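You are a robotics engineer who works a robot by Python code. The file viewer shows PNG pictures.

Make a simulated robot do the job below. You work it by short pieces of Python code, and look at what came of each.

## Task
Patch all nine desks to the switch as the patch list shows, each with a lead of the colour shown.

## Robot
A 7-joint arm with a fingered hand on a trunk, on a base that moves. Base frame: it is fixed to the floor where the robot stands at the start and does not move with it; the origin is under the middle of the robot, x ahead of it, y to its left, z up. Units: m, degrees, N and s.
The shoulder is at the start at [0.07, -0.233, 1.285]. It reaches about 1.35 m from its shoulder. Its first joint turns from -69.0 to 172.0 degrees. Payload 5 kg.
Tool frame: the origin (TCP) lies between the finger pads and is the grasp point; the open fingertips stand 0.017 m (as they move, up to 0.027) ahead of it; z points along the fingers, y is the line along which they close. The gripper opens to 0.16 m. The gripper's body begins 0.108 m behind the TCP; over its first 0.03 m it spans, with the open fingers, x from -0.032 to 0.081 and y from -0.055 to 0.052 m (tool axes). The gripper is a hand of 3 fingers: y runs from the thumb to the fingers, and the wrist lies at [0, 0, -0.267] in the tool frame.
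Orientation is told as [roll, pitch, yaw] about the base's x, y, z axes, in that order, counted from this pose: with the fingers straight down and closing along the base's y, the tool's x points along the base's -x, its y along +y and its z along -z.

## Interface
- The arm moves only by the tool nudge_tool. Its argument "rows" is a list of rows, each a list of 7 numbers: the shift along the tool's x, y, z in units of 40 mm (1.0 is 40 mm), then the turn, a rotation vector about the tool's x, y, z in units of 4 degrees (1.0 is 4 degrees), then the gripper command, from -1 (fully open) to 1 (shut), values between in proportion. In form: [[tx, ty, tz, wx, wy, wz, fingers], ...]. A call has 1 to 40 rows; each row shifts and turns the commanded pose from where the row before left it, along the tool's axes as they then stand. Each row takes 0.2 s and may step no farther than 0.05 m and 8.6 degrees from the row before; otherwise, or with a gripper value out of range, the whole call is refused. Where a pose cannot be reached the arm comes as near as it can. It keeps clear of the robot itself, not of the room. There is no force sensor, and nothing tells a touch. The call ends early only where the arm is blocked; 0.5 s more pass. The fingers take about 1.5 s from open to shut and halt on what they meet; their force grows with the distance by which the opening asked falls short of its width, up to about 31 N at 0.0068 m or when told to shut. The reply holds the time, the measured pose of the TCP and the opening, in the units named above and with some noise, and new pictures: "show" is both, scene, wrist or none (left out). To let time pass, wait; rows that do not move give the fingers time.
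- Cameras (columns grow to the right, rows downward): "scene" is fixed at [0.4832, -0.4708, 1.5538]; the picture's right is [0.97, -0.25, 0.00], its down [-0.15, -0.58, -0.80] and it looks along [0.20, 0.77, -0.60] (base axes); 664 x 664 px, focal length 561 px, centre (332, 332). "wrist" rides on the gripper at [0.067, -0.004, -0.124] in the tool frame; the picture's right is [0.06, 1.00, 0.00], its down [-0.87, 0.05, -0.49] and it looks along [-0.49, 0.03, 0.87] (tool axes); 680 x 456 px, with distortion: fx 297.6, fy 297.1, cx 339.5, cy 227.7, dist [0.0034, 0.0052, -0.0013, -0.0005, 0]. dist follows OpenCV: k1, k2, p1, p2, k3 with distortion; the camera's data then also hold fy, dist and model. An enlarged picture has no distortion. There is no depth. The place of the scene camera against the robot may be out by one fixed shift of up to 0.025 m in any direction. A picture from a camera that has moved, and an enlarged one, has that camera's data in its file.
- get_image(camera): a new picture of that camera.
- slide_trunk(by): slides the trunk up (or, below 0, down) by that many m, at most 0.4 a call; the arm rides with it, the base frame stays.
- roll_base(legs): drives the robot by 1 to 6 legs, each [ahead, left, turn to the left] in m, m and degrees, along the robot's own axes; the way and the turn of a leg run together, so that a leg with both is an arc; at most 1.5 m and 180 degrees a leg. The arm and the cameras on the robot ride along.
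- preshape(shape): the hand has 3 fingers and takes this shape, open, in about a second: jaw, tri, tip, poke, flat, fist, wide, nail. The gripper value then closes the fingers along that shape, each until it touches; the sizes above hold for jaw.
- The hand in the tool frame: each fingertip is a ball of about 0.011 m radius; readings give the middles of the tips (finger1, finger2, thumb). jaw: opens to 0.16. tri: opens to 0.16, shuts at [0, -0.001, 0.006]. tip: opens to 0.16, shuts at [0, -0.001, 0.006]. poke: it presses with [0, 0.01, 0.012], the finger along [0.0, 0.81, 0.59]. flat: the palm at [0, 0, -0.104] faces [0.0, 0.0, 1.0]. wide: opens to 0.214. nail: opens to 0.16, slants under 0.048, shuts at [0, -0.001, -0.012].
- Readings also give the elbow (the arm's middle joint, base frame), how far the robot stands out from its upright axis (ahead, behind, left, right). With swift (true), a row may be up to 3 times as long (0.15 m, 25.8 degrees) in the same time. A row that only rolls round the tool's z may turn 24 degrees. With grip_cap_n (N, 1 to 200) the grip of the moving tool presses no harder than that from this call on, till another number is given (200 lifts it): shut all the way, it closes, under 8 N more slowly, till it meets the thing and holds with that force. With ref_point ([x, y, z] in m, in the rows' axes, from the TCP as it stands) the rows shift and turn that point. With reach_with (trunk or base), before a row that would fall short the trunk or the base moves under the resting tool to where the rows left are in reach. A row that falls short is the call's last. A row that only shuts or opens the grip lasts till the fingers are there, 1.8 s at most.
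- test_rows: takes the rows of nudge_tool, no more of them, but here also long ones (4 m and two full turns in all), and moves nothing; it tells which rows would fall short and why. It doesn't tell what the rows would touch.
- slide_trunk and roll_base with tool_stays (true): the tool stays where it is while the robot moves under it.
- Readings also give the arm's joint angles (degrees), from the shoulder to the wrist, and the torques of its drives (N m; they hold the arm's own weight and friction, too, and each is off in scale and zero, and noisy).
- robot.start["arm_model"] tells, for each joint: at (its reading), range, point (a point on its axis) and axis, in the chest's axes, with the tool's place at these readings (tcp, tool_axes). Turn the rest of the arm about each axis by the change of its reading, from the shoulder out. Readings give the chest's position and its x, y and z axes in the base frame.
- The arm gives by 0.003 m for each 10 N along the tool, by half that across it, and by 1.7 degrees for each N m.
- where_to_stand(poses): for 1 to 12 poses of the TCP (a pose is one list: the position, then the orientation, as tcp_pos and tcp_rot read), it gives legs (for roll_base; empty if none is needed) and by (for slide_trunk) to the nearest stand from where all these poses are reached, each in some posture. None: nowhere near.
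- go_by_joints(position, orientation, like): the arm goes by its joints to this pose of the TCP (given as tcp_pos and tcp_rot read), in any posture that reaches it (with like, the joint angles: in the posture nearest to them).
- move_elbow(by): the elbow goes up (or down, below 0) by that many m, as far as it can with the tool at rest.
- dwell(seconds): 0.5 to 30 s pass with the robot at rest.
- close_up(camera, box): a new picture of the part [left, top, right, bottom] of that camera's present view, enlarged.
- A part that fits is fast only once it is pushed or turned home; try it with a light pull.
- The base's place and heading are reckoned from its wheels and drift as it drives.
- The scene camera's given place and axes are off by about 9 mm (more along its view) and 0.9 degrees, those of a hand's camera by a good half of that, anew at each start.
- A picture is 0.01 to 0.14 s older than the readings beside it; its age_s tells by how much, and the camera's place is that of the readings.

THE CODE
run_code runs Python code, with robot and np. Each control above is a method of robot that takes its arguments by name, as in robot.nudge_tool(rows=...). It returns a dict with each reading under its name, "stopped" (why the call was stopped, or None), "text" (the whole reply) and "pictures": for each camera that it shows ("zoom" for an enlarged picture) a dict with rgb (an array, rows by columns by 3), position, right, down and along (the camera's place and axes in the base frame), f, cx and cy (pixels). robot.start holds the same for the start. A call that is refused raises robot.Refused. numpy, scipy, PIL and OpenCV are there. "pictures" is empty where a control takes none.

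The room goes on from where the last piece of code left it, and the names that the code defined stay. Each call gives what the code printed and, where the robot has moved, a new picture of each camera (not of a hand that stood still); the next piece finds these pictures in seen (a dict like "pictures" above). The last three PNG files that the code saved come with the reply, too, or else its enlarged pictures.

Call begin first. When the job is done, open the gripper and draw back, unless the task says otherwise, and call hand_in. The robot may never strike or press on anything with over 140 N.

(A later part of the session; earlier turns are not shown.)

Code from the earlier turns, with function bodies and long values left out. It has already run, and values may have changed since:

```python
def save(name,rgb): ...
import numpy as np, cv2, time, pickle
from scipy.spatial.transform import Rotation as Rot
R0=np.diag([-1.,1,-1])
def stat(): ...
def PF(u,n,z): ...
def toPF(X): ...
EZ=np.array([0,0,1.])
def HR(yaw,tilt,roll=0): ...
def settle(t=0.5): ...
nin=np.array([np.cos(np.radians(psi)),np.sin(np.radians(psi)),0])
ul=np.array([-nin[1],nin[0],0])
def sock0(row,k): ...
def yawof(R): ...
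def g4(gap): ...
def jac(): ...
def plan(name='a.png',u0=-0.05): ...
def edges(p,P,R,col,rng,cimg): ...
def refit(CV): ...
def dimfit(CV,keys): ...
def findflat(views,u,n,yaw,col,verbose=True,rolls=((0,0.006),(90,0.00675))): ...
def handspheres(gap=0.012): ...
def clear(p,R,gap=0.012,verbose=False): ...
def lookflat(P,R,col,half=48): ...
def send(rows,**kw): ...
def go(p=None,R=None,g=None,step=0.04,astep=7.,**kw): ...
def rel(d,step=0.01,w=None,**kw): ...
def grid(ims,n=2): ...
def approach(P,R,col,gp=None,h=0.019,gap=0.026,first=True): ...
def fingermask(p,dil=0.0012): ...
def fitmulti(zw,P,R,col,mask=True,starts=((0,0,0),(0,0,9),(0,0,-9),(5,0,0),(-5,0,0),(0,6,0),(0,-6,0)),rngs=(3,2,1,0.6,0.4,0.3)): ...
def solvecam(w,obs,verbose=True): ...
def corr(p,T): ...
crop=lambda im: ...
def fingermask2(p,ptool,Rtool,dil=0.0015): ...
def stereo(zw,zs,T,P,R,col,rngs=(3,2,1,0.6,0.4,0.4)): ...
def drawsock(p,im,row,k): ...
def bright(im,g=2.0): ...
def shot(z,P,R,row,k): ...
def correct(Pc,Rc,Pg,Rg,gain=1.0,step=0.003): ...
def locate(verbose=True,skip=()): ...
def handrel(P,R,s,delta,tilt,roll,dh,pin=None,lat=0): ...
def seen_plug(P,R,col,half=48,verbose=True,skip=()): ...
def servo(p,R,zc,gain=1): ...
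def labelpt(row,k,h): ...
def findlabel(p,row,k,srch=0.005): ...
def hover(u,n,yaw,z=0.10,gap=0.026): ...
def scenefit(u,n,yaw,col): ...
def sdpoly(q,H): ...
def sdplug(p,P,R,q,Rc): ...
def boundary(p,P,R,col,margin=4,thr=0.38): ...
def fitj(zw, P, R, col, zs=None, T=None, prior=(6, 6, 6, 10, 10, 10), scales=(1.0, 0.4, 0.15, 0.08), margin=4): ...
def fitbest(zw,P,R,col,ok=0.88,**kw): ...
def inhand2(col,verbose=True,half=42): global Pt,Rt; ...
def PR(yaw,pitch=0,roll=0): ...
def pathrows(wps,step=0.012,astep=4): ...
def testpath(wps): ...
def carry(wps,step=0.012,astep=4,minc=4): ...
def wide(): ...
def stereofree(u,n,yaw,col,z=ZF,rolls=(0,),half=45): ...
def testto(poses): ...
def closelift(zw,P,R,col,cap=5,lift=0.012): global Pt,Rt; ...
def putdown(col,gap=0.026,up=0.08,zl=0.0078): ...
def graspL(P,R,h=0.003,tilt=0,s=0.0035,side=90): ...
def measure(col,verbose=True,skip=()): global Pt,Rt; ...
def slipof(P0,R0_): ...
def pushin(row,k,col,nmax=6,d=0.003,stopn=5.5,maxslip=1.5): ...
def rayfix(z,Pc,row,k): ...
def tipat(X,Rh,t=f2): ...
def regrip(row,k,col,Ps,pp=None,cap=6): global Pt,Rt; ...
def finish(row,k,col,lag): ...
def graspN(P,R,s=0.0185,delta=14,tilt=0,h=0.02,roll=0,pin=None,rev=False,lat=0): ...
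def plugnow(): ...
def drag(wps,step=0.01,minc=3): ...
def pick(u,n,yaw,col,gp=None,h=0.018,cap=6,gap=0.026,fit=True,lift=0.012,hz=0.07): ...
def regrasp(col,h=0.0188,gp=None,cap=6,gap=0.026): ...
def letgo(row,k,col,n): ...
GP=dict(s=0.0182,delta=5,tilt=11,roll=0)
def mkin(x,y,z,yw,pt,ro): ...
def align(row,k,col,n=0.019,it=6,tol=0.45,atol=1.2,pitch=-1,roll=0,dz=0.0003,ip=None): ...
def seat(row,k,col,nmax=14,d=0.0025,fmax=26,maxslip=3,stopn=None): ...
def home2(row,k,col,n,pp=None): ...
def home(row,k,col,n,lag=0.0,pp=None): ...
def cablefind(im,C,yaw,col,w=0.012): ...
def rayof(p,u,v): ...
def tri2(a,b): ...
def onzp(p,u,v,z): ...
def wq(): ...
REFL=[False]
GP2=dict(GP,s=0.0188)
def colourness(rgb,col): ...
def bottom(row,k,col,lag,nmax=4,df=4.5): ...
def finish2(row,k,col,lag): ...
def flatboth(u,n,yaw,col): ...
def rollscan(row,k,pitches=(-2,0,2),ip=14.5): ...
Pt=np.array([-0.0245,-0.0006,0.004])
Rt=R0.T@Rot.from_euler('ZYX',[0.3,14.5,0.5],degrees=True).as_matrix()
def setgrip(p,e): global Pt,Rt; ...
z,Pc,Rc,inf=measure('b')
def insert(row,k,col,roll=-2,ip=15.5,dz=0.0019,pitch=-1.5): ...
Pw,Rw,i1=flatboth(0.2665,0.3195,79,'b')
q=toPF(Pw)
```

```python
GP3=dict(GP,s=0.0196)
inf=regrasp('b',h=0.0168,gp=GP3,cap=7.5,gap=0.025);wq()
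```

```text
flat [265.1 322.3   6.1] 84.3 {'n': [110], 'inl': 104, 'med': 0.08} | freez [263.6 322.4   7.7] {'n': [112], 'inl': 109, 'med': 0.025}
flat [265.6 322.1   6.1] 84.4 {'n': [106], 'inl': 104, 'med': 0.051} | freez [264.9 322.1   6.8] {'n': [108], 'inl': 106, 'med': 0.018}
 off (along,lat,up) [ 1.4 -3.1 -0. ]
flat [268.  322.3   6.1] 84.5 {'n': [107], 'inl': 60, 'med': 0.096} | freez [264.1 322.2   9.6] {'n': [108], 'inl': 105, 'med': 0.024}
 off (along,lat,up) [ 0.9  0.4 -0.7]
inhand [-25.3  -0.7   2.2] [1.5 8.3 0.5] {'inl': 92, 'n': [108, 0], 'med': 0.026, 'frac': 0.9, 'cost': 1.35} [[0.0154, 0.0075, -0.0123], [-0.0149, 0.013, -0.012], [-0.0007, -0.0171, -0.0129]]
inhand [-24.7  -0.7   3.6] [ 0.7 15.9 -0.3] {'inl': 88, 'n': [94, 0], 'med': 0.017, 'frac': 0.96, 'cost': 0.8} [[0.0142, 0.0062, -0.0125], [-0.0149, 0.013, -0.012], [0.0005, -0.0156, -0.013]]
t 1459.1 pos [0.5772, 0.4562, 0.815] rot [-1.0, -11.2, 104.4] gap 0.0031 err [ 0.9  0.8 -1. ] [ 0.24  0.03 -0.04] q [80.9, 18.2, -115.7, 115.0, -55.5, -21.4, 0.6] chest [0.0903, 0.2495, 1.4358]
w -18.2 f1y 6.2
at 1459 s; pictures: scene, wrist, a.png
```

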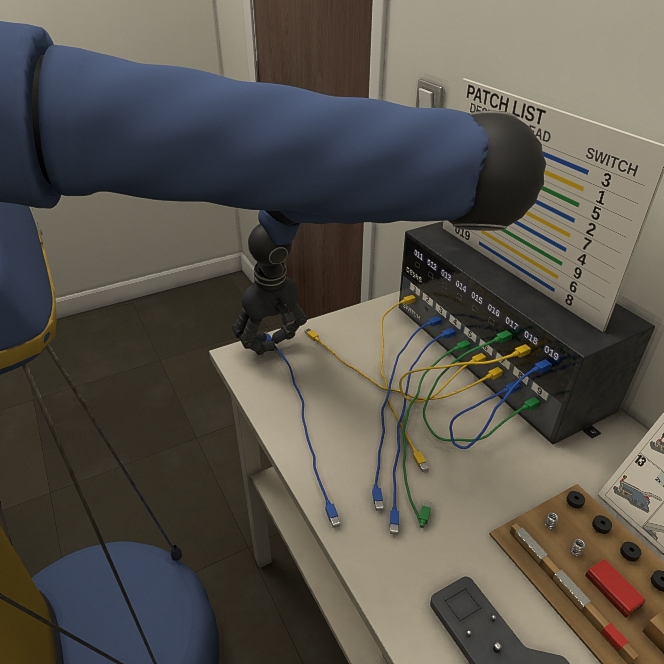

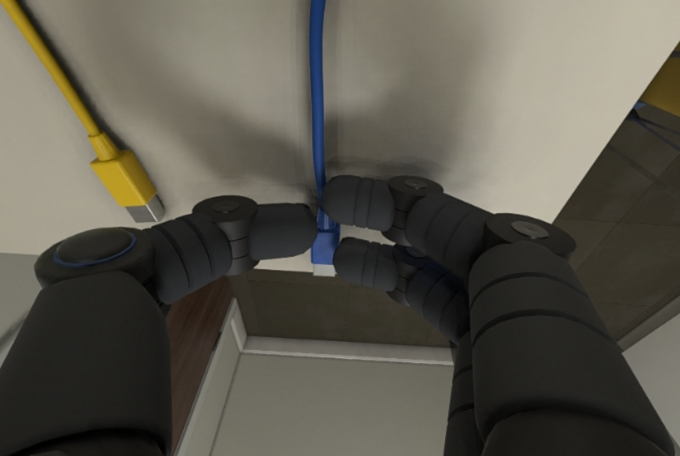

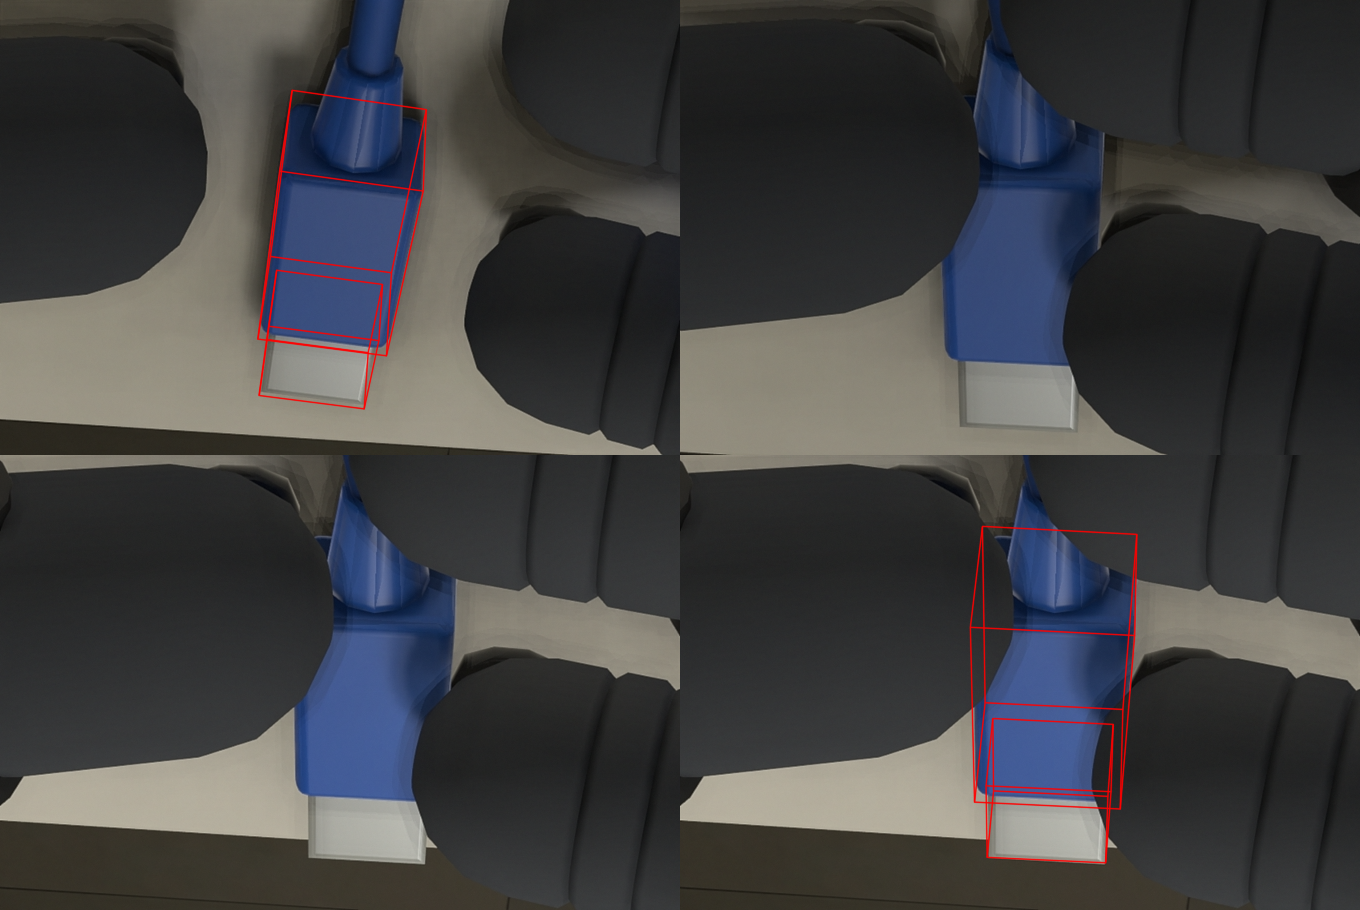

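```python
carry([(0.295,0.29,0.055,78,0,0),(0.27,0.17,0.08,58,0,0),(0.2,0.085,0.098,30,0,0)])
carry([(0.15,0.048,0.092,6,0,-2),(0.138,0.038,0.078,0,-2,-2)])
z,Pc,Rc,inf=measure('b');wq();rollscan(0,2,pitches=(-2,),ip=15.5);save('a.png',wide());save('b.png',shot(z,Pc,Rc,0,2))
```

```text
tool [-25.8  -0.8   5.8] [-0.2 17.9 -0.8] | PF [140.9  38.1  75.3] [-0.7  4.  -2.2] frac 0.92 ns 5
w -17.8 f1y 6.2
-2 [(-6, (-1.4, 20)), (-4, (-0.0, 20)), (-2, (0.7, 37)), (0, (-0.4, 37)), (2, (-1.5, 37)), (4, (-2.5, 37))]
at 1468 s; pictures: scene, wrist, a.png, b.png
```

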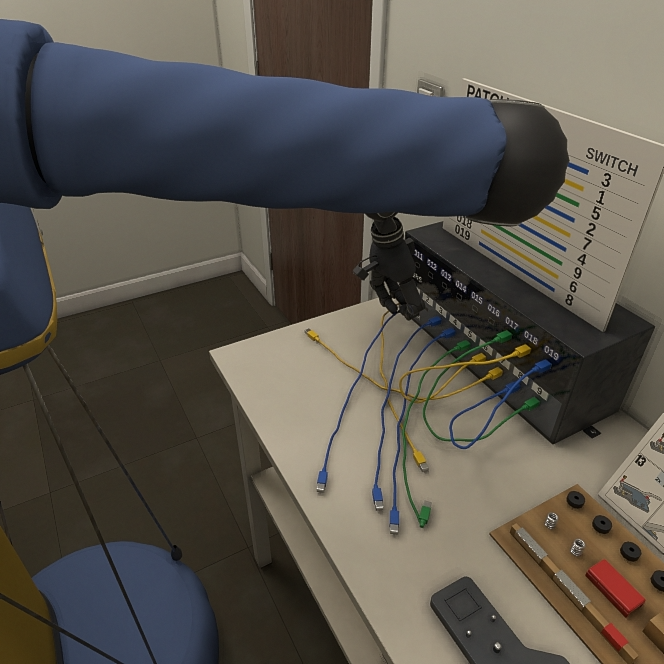

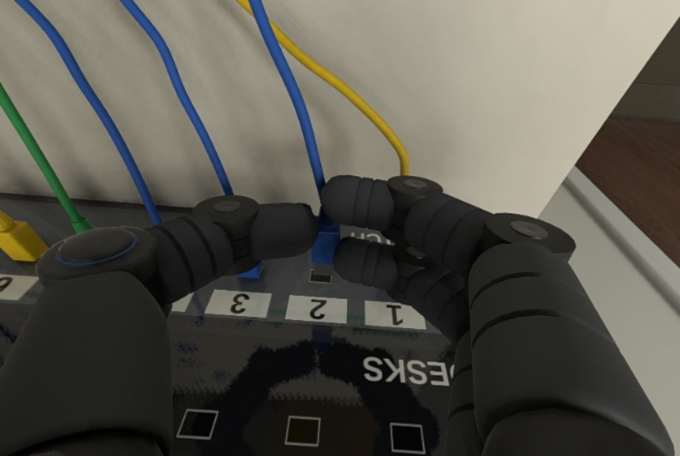

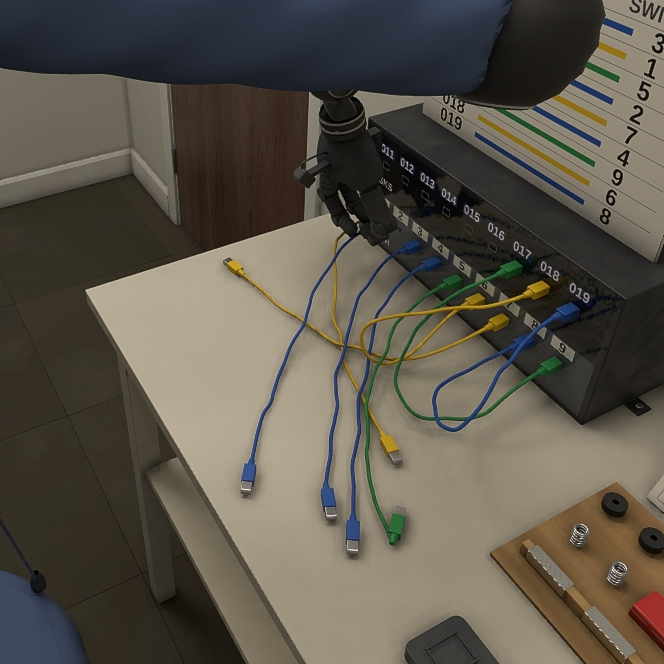

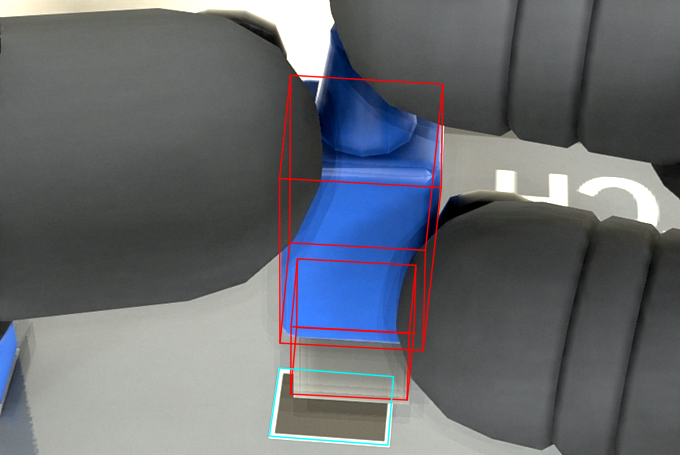

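```python
lag,n=insert(0,2,'b',roll=-2,ip=16,dz=0.0022)
```

```text
tool [-25.7  -0.8   5.8] [-0.2 18.3 -0.5] | PF [141.   38.2  75.3] [-0.7  4.5 -1.9] frac 0.93 ns 5
tool [-25.7  -0.9   5.7] [-0.4 17.1 -1.2] | PF [137.3  17.1  63.2] [-0.4  2.4 -2.4] frac 0.96 ns 2
tool [-25.7  -0.9   5.8] [-0.4 17.2 -1.3] | PF [138.2  17.2  62.3] [-0.5  2.9 -2.3] frac 0.94 ns 3
clear {'table': (57.0, 16), 'panel': (21.6, 17), 'list': (75.5, 60), 'plugs': (5.5, 20)}
tool [-25.7  -0.8   5.7] [-0.4 17.  -1. ] | PF [137.8  15.3  62.2] [-0.3  2.8 -2. ] frac 0.95 ns 2
  n 10.1 F -0.1 lag -0.2 slip 0.1 rot 0.8 [138.6  13.5  63. ] [-0.6  3.5 -1.7] frac 0.94 17.4 4.2
  n 10.0 F 0.5 lag 0.4 slip 1.8 rot 1.8 [138.1  11.7  61.4] [-0.5  4.  -0.7] frac 0.96 15.6 3.8
  n 8.6 F 2.7 lag 1.2 slip 2.5 rot 3.0 [138.   10.7  61.9] [-0.3  5.2 -0.3] frac 0.96 14.1 4.2
w -16.3 f1y 5.7
at 1476 s; pictures: scene, wrist, a.png
```

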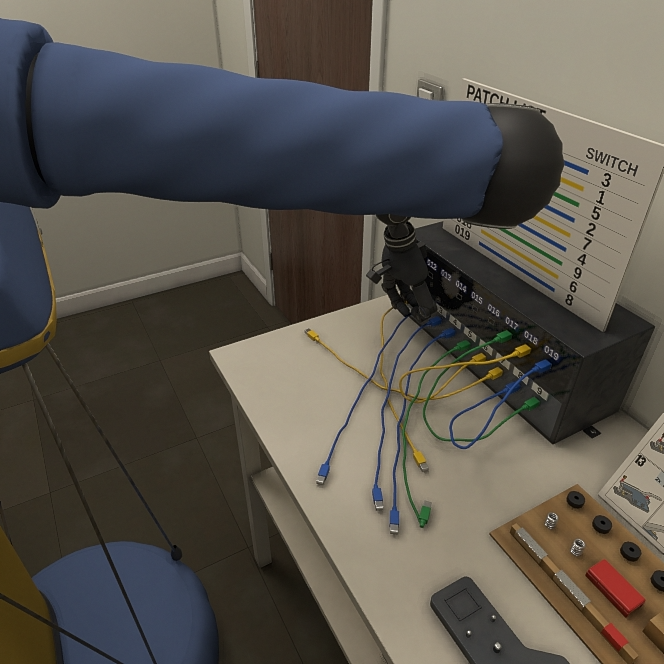

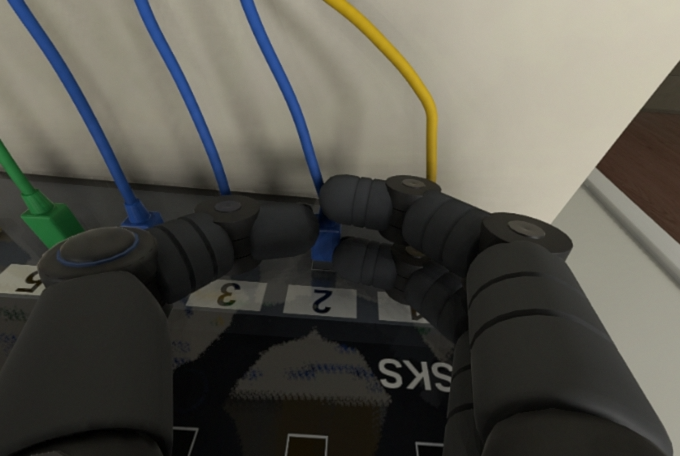

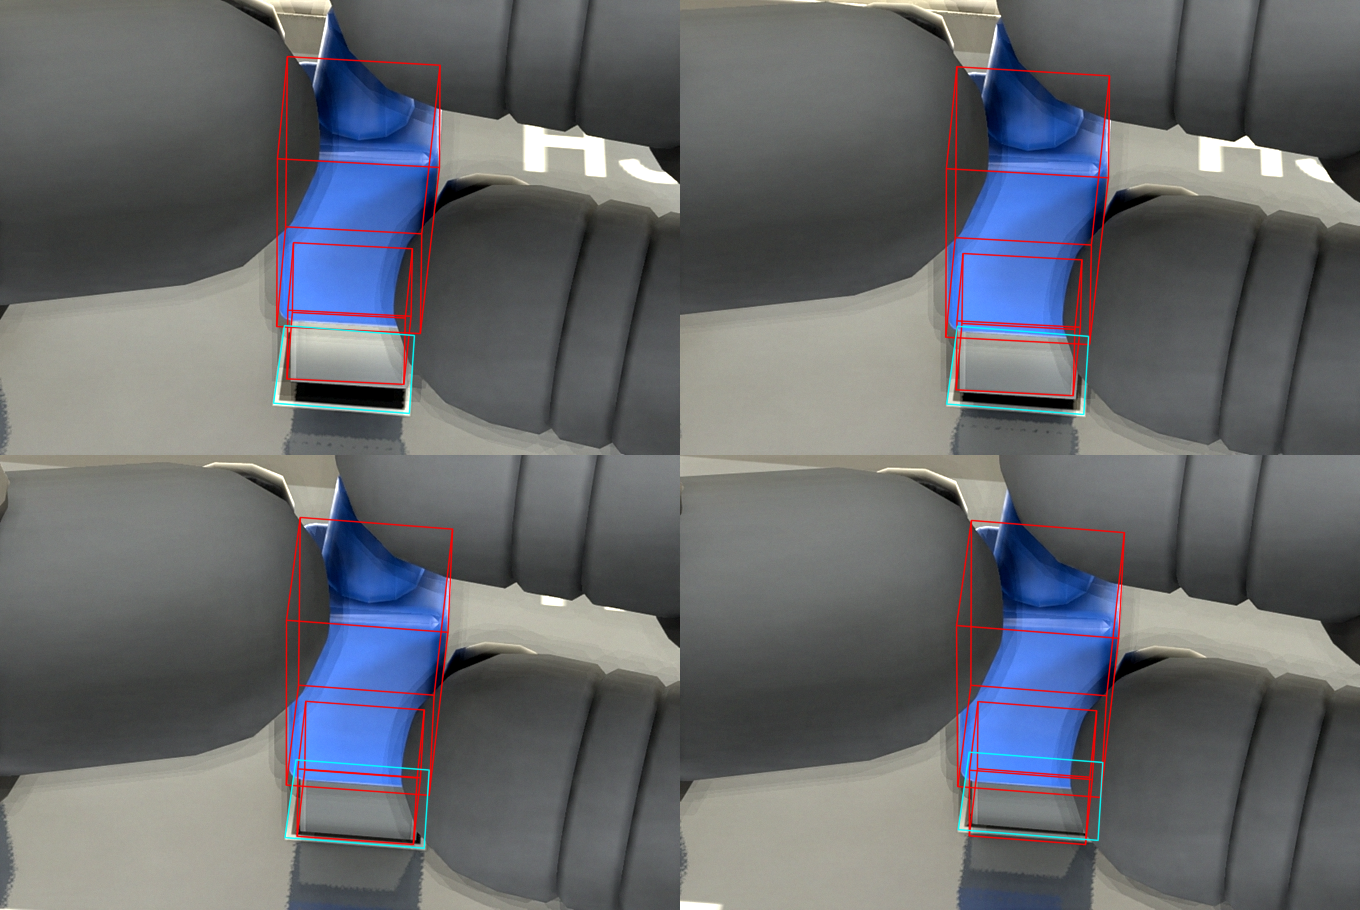

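```python
def pushon(row,k,col,lag0,maxslip=2.0):
    REFL[0]=row==1
    z,Pc,Rc,ims,lag,n=seat(row,k,col,maxslip=maxslip,stopn=3.6,d=0.002,nmax=8);wq();ims=ims[-2:]
    if 0<n<3.6:
        i0,lag2=bottom(row,k,col,lag0+lag,nmax=5,df=4);ims+=[i0]+finish2(row,k,col,lag2-0.7)[1:]
    REFL[0]=False;save('a.png',grid(ims));return lag0+lag,n
lag,n=pushon(0,2,'b',lag)
```

```text
n 6.5 F -0.6 lag -0.4 slip -0.1 rot 0.6 [138.1   8.7  61.9] [-0.4  4.9 -0.7] frac 0.94 11.9 4.0
  n 6.1 F 0.8 lag -0.3 slip -0.0 rot 0.4 [138.    8.7  62.3] [-0.1  5.2 -0.7] frac 0.95 11.8 4.2
  n 5.0 F 4.0 lag 1.4 slip 0.2 rot 0.7 [138.    6.6  61.4] [-0.1  4.8 -0.7] frac 0.94 9.5 3.5
  n 4.5 F 5.9 lag 3.5 slip 0.8 rot 0.9 [138.2   6.7  61.8] [-0.7  4.6 -0.7] frac 0.94 8.7 3.6
  n 2.7 F 3.8 lag 1.5 slip 0.9 rot 1.2 [138.1   4.6  61.7] [-0.5  4.3 -0.7] frac 0.96 6.4 2.2
w -15.7 f1y 5.7
  dF 0.9 dlag 0.0
  dF 0.8 dlag -0.4
  dF 2.2 dlag 0.2
  dF 3.8 dlag 1.2
  dF 6.9 dlag 2.8
 pull F -1.7 lag -0.6
 seat [138.12  -0.38  60.  ] {'n': [105], 'inl': 72, 'med': 0.085}
[(0, 5), (0, 6), (0, 7), (0, 9), (0, 8), (1, 9), (1, 7), (1, 8), (0, 1), (0, 4), (0, 3), (0, 2)]
at 1492 s; pictures: scene, wrist, a.png
```

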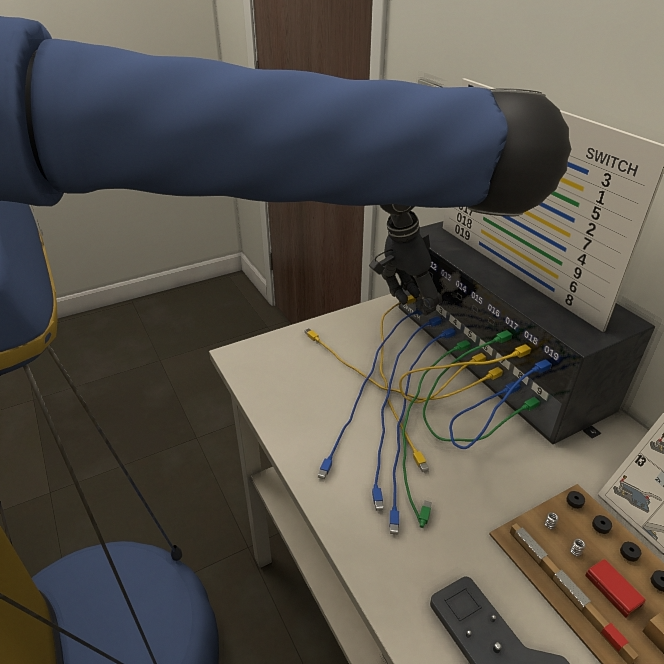

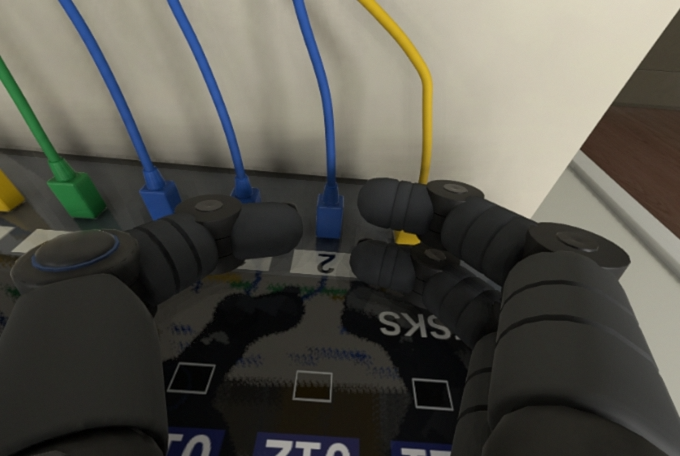

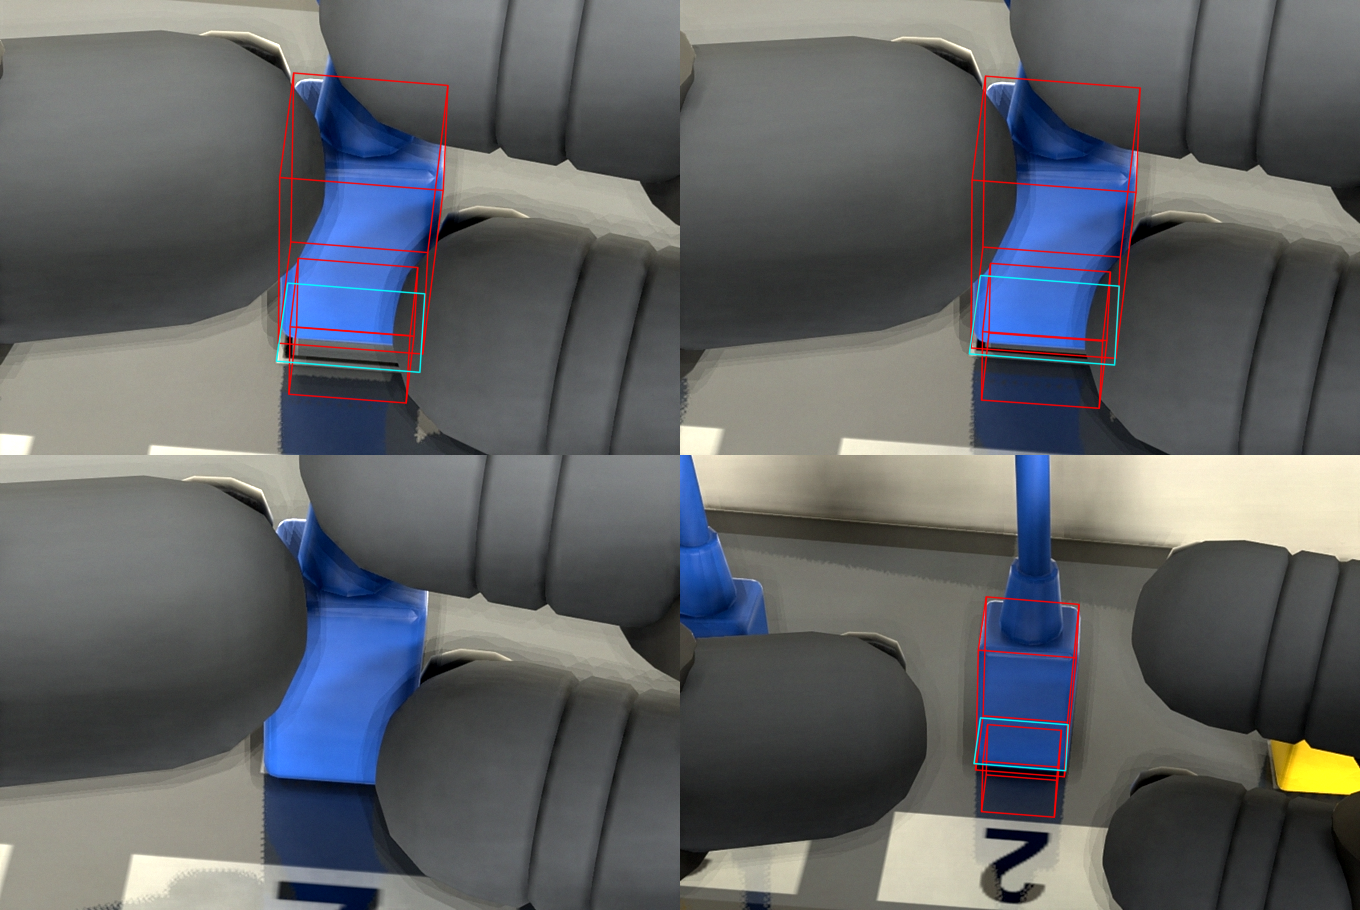

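```python
rel(EZ*0.05-nin*0.035,step=0.015);go(PF(0.12,0.25,0.2),HR(0,8));settle();plan('a.png');stat()
print([ (j['range']) for j in robot.start['arm_model']['joints']] if 'joints' in robot.start['arm_model'] else robot.start['arm_model'])
E={}
for nm,(u,n,y,c) in dict(B3=(-0.095,0.385,-145,'b'),B4=(-0.2,0.335,-128,'b'),B2=(-0.245,0.332,-128,'b'),G2=(-0.24,0.272,40,'g'),Y3=(-0.165,0.227,-100,'y'),Y1=(0.245,0.225,92,'y')).items():
    P,R,zs=scenefit(u,n,y,c);E[nm]=(P,R)
```

```text
t 1496.3 pos [0.676, 0.3582, 0.9976] rot [0.0, -8.3, 15.3] gap 0.0199 err [-0.5  0.7 -2.3] [ 0.08 -0.29  0.22] q [100.4, 23.9, -114.6, 124.8, -69.2, -12.0, 97.5] chest [0.0896, 0.2479, 1.4414]
{'at': [121.0, -23.46, -74.71, 105.45, -83.69, 27.49, 134.29], 'range': [[-66.0, 170.0], [-23.0, 147.0], [-147.0, 147.0], [2.0, 144.0], [-84.0, 84.0], [-115.0, 115.0], [-172.0, 172.0]], 'point': [[0.066, -0.146, 0.0007], [0.066, -0.2339, 0.0006], [0.1982, -0.1669, 0.0807], [0.4892, 0.0228, 0.2685], [0.2342, 0.363, 0.2435], [0.2658, 0.3934, 0.1601], [0.266, 0.3935, 0.1051]], 'axis': [[0.0, -1.0, -0.0006], [0.5177, 0.0005, -0.8555], [0.7848, 0.3978, 0.4752], [-0.4096, -0.2424, 0.8795], [0.6326, 0.6192, 0.4653], [-0.6983, 0.7158, -0.003], [0.005, 0.0007, -1.0]], 'slides': [False, False, False, False, False, False, False], 'tcp': [0.2671, 0.3936, -0.1066], 'tool_axes': [[-1.0, -0.0002, -0.005], [-0.0002, 1.0, 0.0007], [0.005, 0.0007, -1.0]]}
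scene [-102.6  379.1    6.1] -138.6 {'n': [57], 'inl': 52, 'med': 0.046}
scene [-197.1  331.6    6.1] -113.6 {'n': [67], 'inl': 43, 'med': 0.08}
scene [-238.5  329.9    6.1] -124.4 {'n': [68], 'inl': 58, 'med': 0.048}
scene [-241.4  272.9    6.1] 42.0 {'n': [77], 'inl': 67, 'med': 0.043}
scene [-168.5  227.1    6.1] -102.1 {'n': [66], 'inl': 49, 'med': 0.088}
scene [245.2 228.1   6.1] 99.6 {'n': [56], 'inl': 33, 'med': 0.11}
at 1496 s; pictures: scene, wrist, a.png
```

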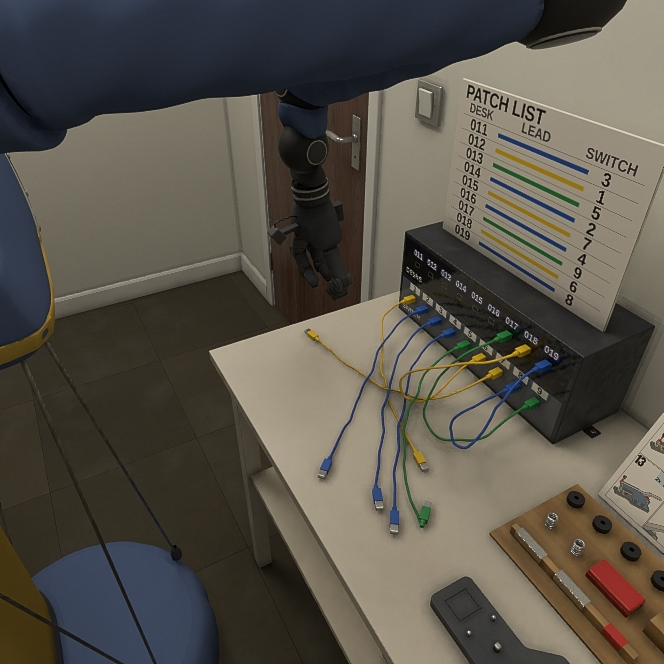

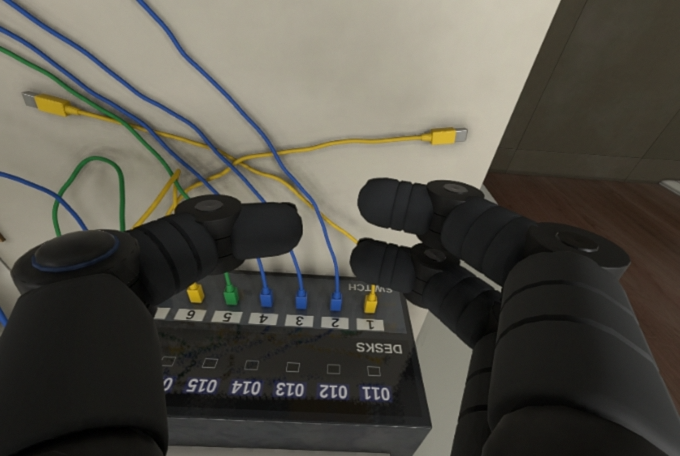

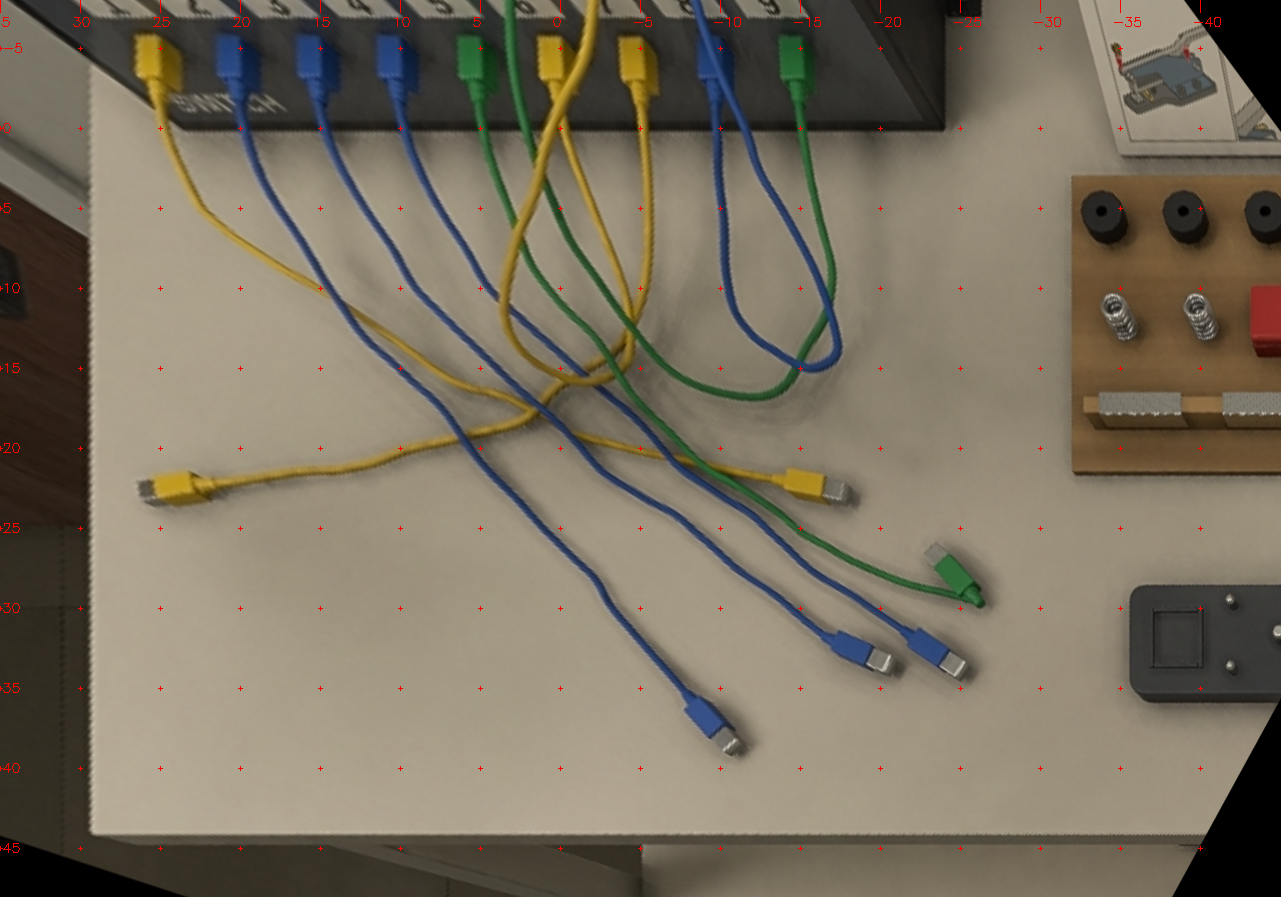

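```python
P,R=E['B3'];pg,Rg=graspN(P,R,h=0.07,**GP3)
W=[(PF(0.06,0.31,0.17),HR(80,8)),(PF(-0.02,0.34,0.14),HR(160,10)),(pg,Rg)];print(testto(W))
for p_,R_ in W: go(p_,R_,g=g4(0.025))
settle();stat()
inf=pick(-0.1026,0.3791,-138.6,'b',gp=GP3,h=0.0168,cap=7.5,gap=0.025,fit=False);wq()
```

```text
every row is in reach
t 1506.1 pos [0.6243, 0.1303, 0.8553] rot [-0.8, -10.8, -118.0] gap 0.0247 err [ 1.6  0.5 -0.9] [ 0.06 -0.22  0.48] q [93.1, 38.8, -127.6, 124.9, -67.3, -11.1, -145.0] chest [0.0896, 0.2464, 1.4334]
flat [-104.9  377.8    6.1] -138.3 {'n': [112], 'inl': 101, 'med': 0.083} | freez [-103.9  376.8    7.7] {'n': [113], 'inl': 110, 'med': 0.03}
flat [-104.1  377.8    6.1] -138.4 {'n': [111], 'inl': 92, 'med': 0.08} | freez [-102.9  376.7    7.7] {'n': [111], 'inl': 109, 'med': 0.034}
flat [-103.2  377.9    6.1] -138.4 {'n': [108], 'inl': 105, 'med': 0.028} | freez [-102.8  377.6    6.6] {'n': [108], 'inl': 105, 'med': 0.037}
 off (along,lat,up) [ 2.   0.4 -0.5]
flat [-103.1  377.7    6.1] -138.4 {'n': [108], 'inl': 99, 'med': 0.036} | freez [-102.5  377.2    6.9] {'n': [108], 'inl': 105, 'med': 0.042}
 off (along,lat,up) [ 0.4  0.3 -0. ]
inhand [-24.6   0.9   1. ] [ 4.4 11.  -1.1] {'inl': 89, 'n': [108, 0], 'med': 0.031, 'frac': 0.89, 'cost': 1.18} [[0.0152, 0.006, -0.0122], [-0.015, 0.0144, -0.0128], [0.0, -0.0179, -0.0131]]
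inhand [-25.5   0.    3.9] [ 2.1 12.8 -5.5] {'inl': 94, 'n': [100, 0], 'med': 0.037, 'frac': 0.95, 'cost': 1.21} [[0.015, 0.0065, -0.0125], [-0.0146, 0.014, -0.0121], [0.0, -0.0155, -0.013]]
t 1516.9 pos [0.6235, 0.1284, 0.8146] rot [-1.0, -10.7, -118.4] gap 0.0035 err [-0.6  0.4 -1.1] [ 0.24 -0.1  -0.1 ] q [89.1, 38.4, -127.9, 121.6, -65.5, -13.4, -147.0] chest [0.0896, 0.2465, 1.4334]
w -18.7 f1y 6.5
at 1517 s; pictures: scene, wrist, a.png
```

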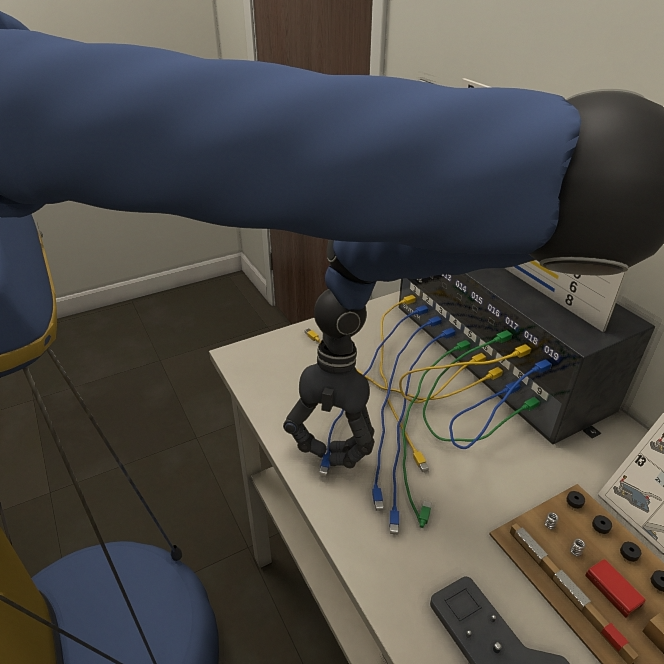

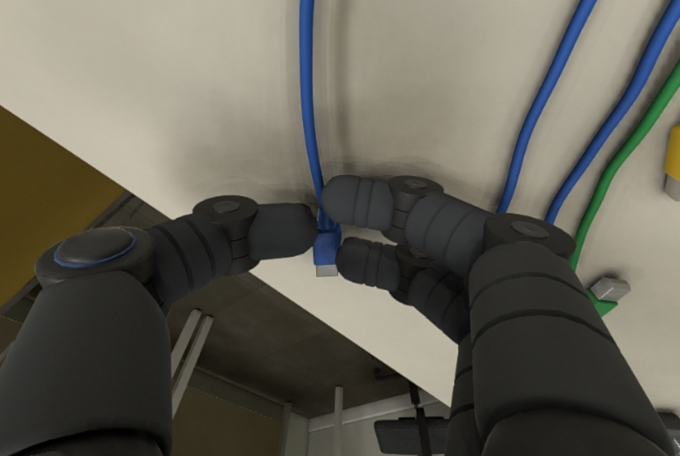

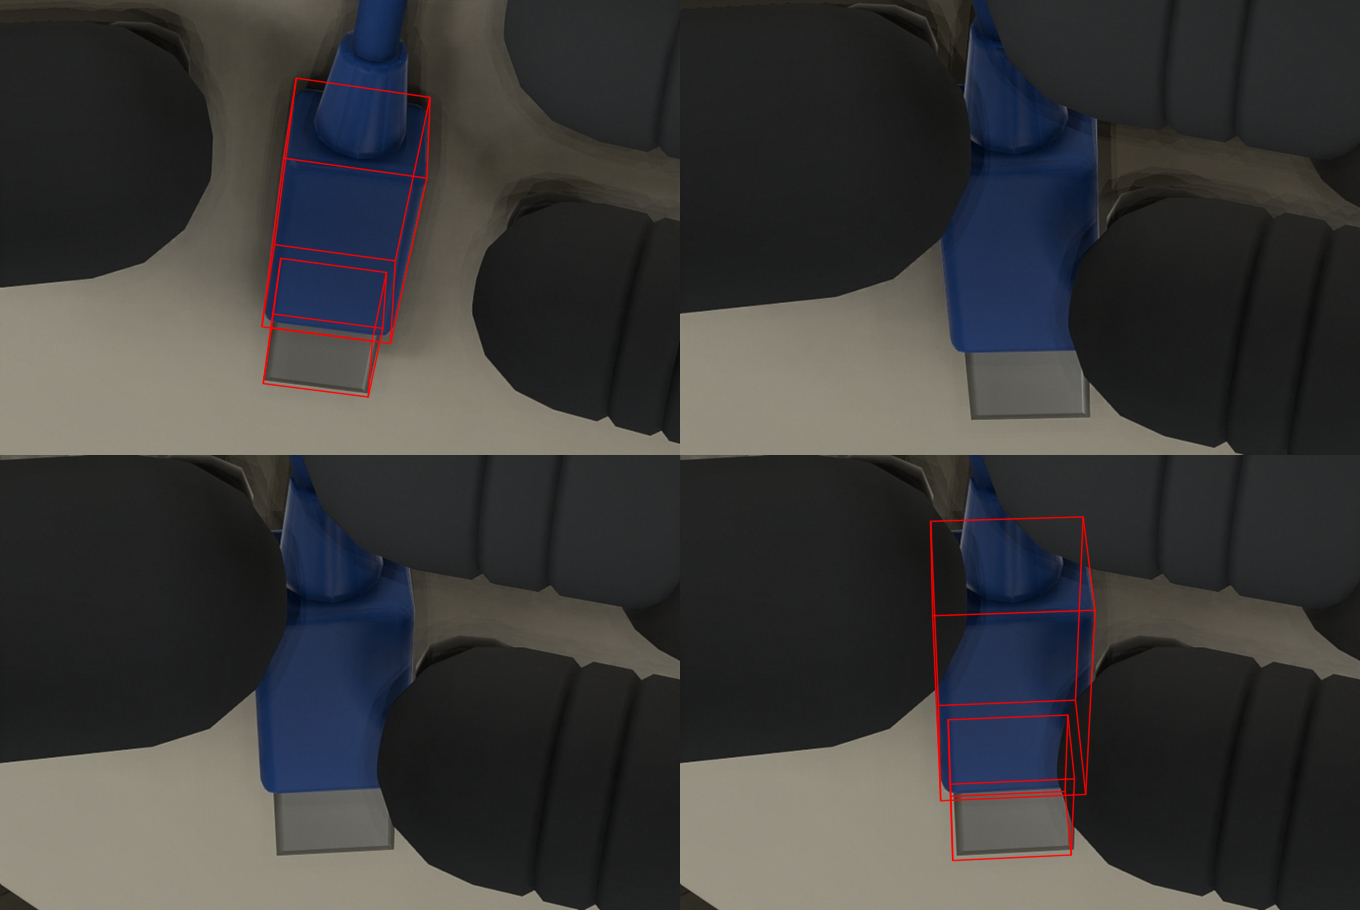

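```python
carry([(-0.08,0.385,0.05,210,0,-4),(0.03,0.40,0.08,178,0,-4),(0.13,0.35,0.12,135,0,-4)]);i1=wide()
carry([(0.17,0.25,0.16,90,0,-4),(0.145,0.14,0.18,45,0,-4)]);i2=wide()
carry([(0.085,0.07,0.175,12,0,-3),(0.046,0.04,0.157,0,-2,-2)])
z,Pc,Rc,inf=measure('b');wq();save('a.png',grid([i1,i2,wide()]));save('b.png',shot(z,Pc,Rc,1,4));stat()
```

```text
tool [-21.9   0.2   0.1] [ 2.4 15.  -3.4] | PF [ 45.1  46.6 160.1] [ 0.6  4.5 -0.2] frac 0.9 ns 5
w -17.9 f1y 6.7
t 1532.1 pos [0.873, 0.3325, 0.9554] rot [3.7, -10.2, 12.3] gap 0.0021 err [-0.3 -2.5 -0.7] [-0.33  0.35  0.14] q [86.9, 33.9, -100.1, 102.7, -72.0, -13.8, 69.0] chest [0.091, 0.2476, 1.43]
at 1532 s; pictures: scene, wrist, a.png, b.png
```

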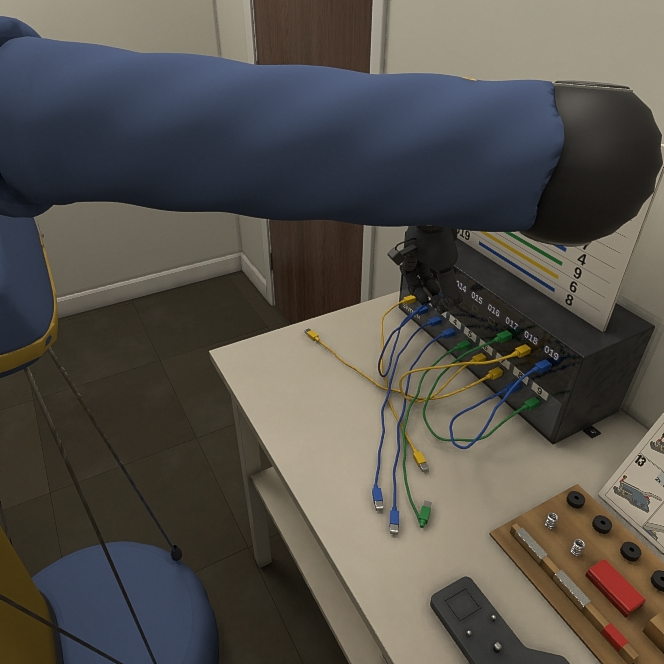

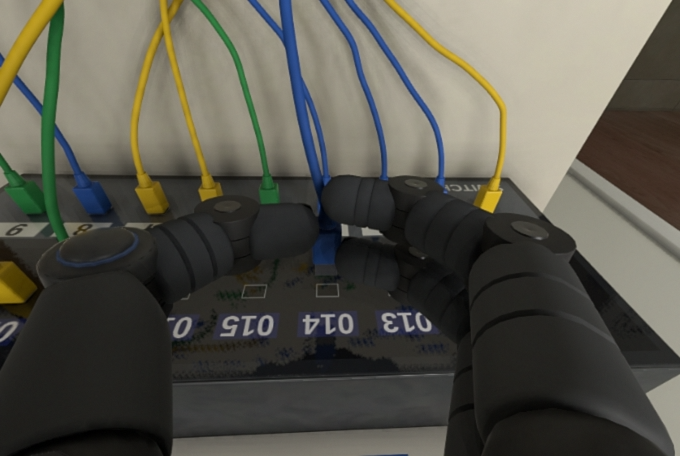

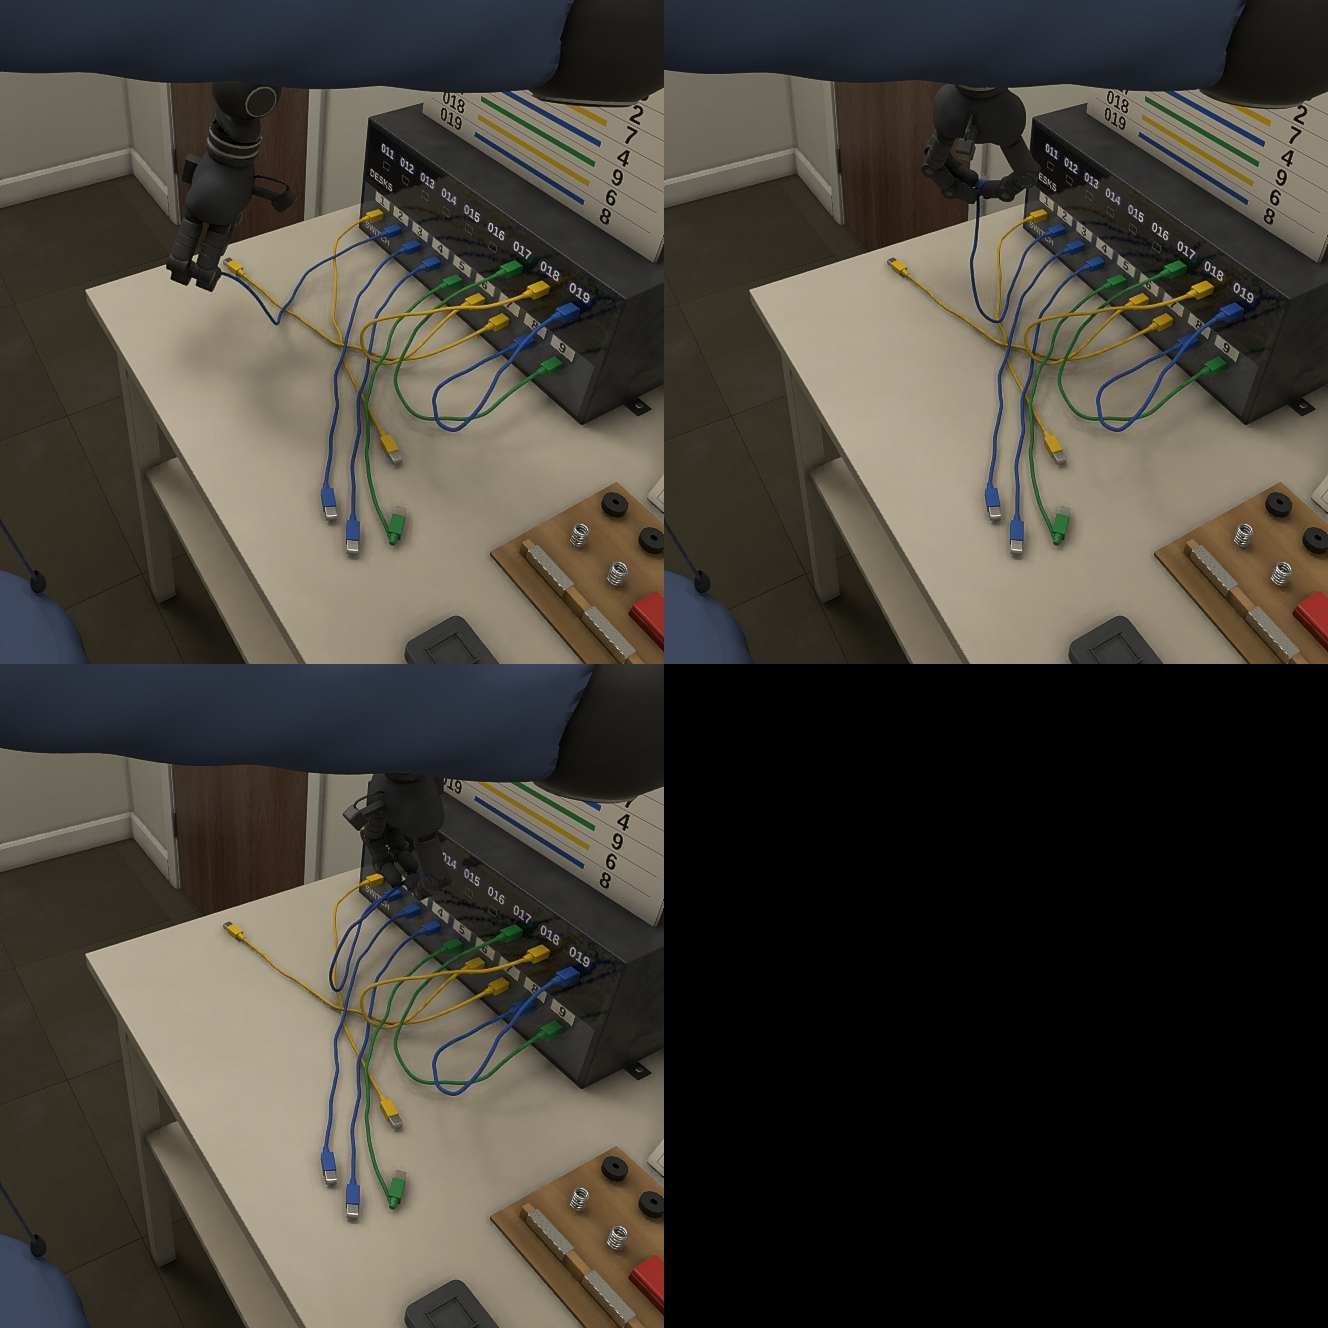

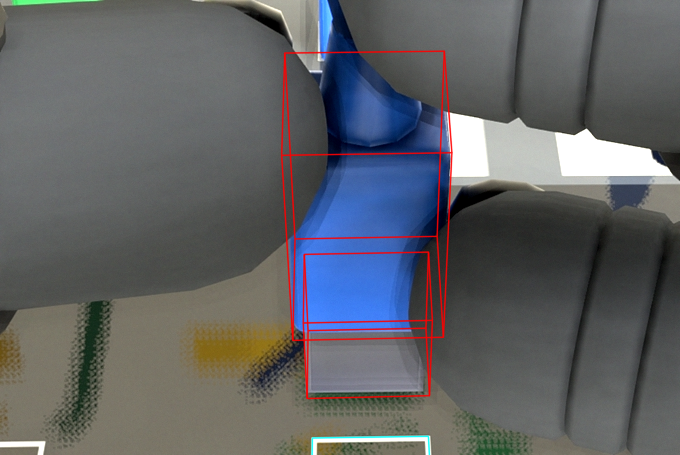

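```python
setgrip([-25.2,0,4.2],[2.1,14,-4.5])
carry([(0.046,0.025,0.148,0,-2,-1)],step=0.006)
z,Pc,Rc,inf=measure('b');wq();save('b.png',shot(z,Pc,Rc,1,4))
```

```text
tool [-24.   -0.2   3.1] [ 1.  16.4 -4.2] | PF [ 48.4  27.3 151.2] [-1.1  4.2 -0.2] frac 0.83 ns 4
w -17.9 f1y 6.7
at 1534 s; pictures: scene, wrist, b.png
```

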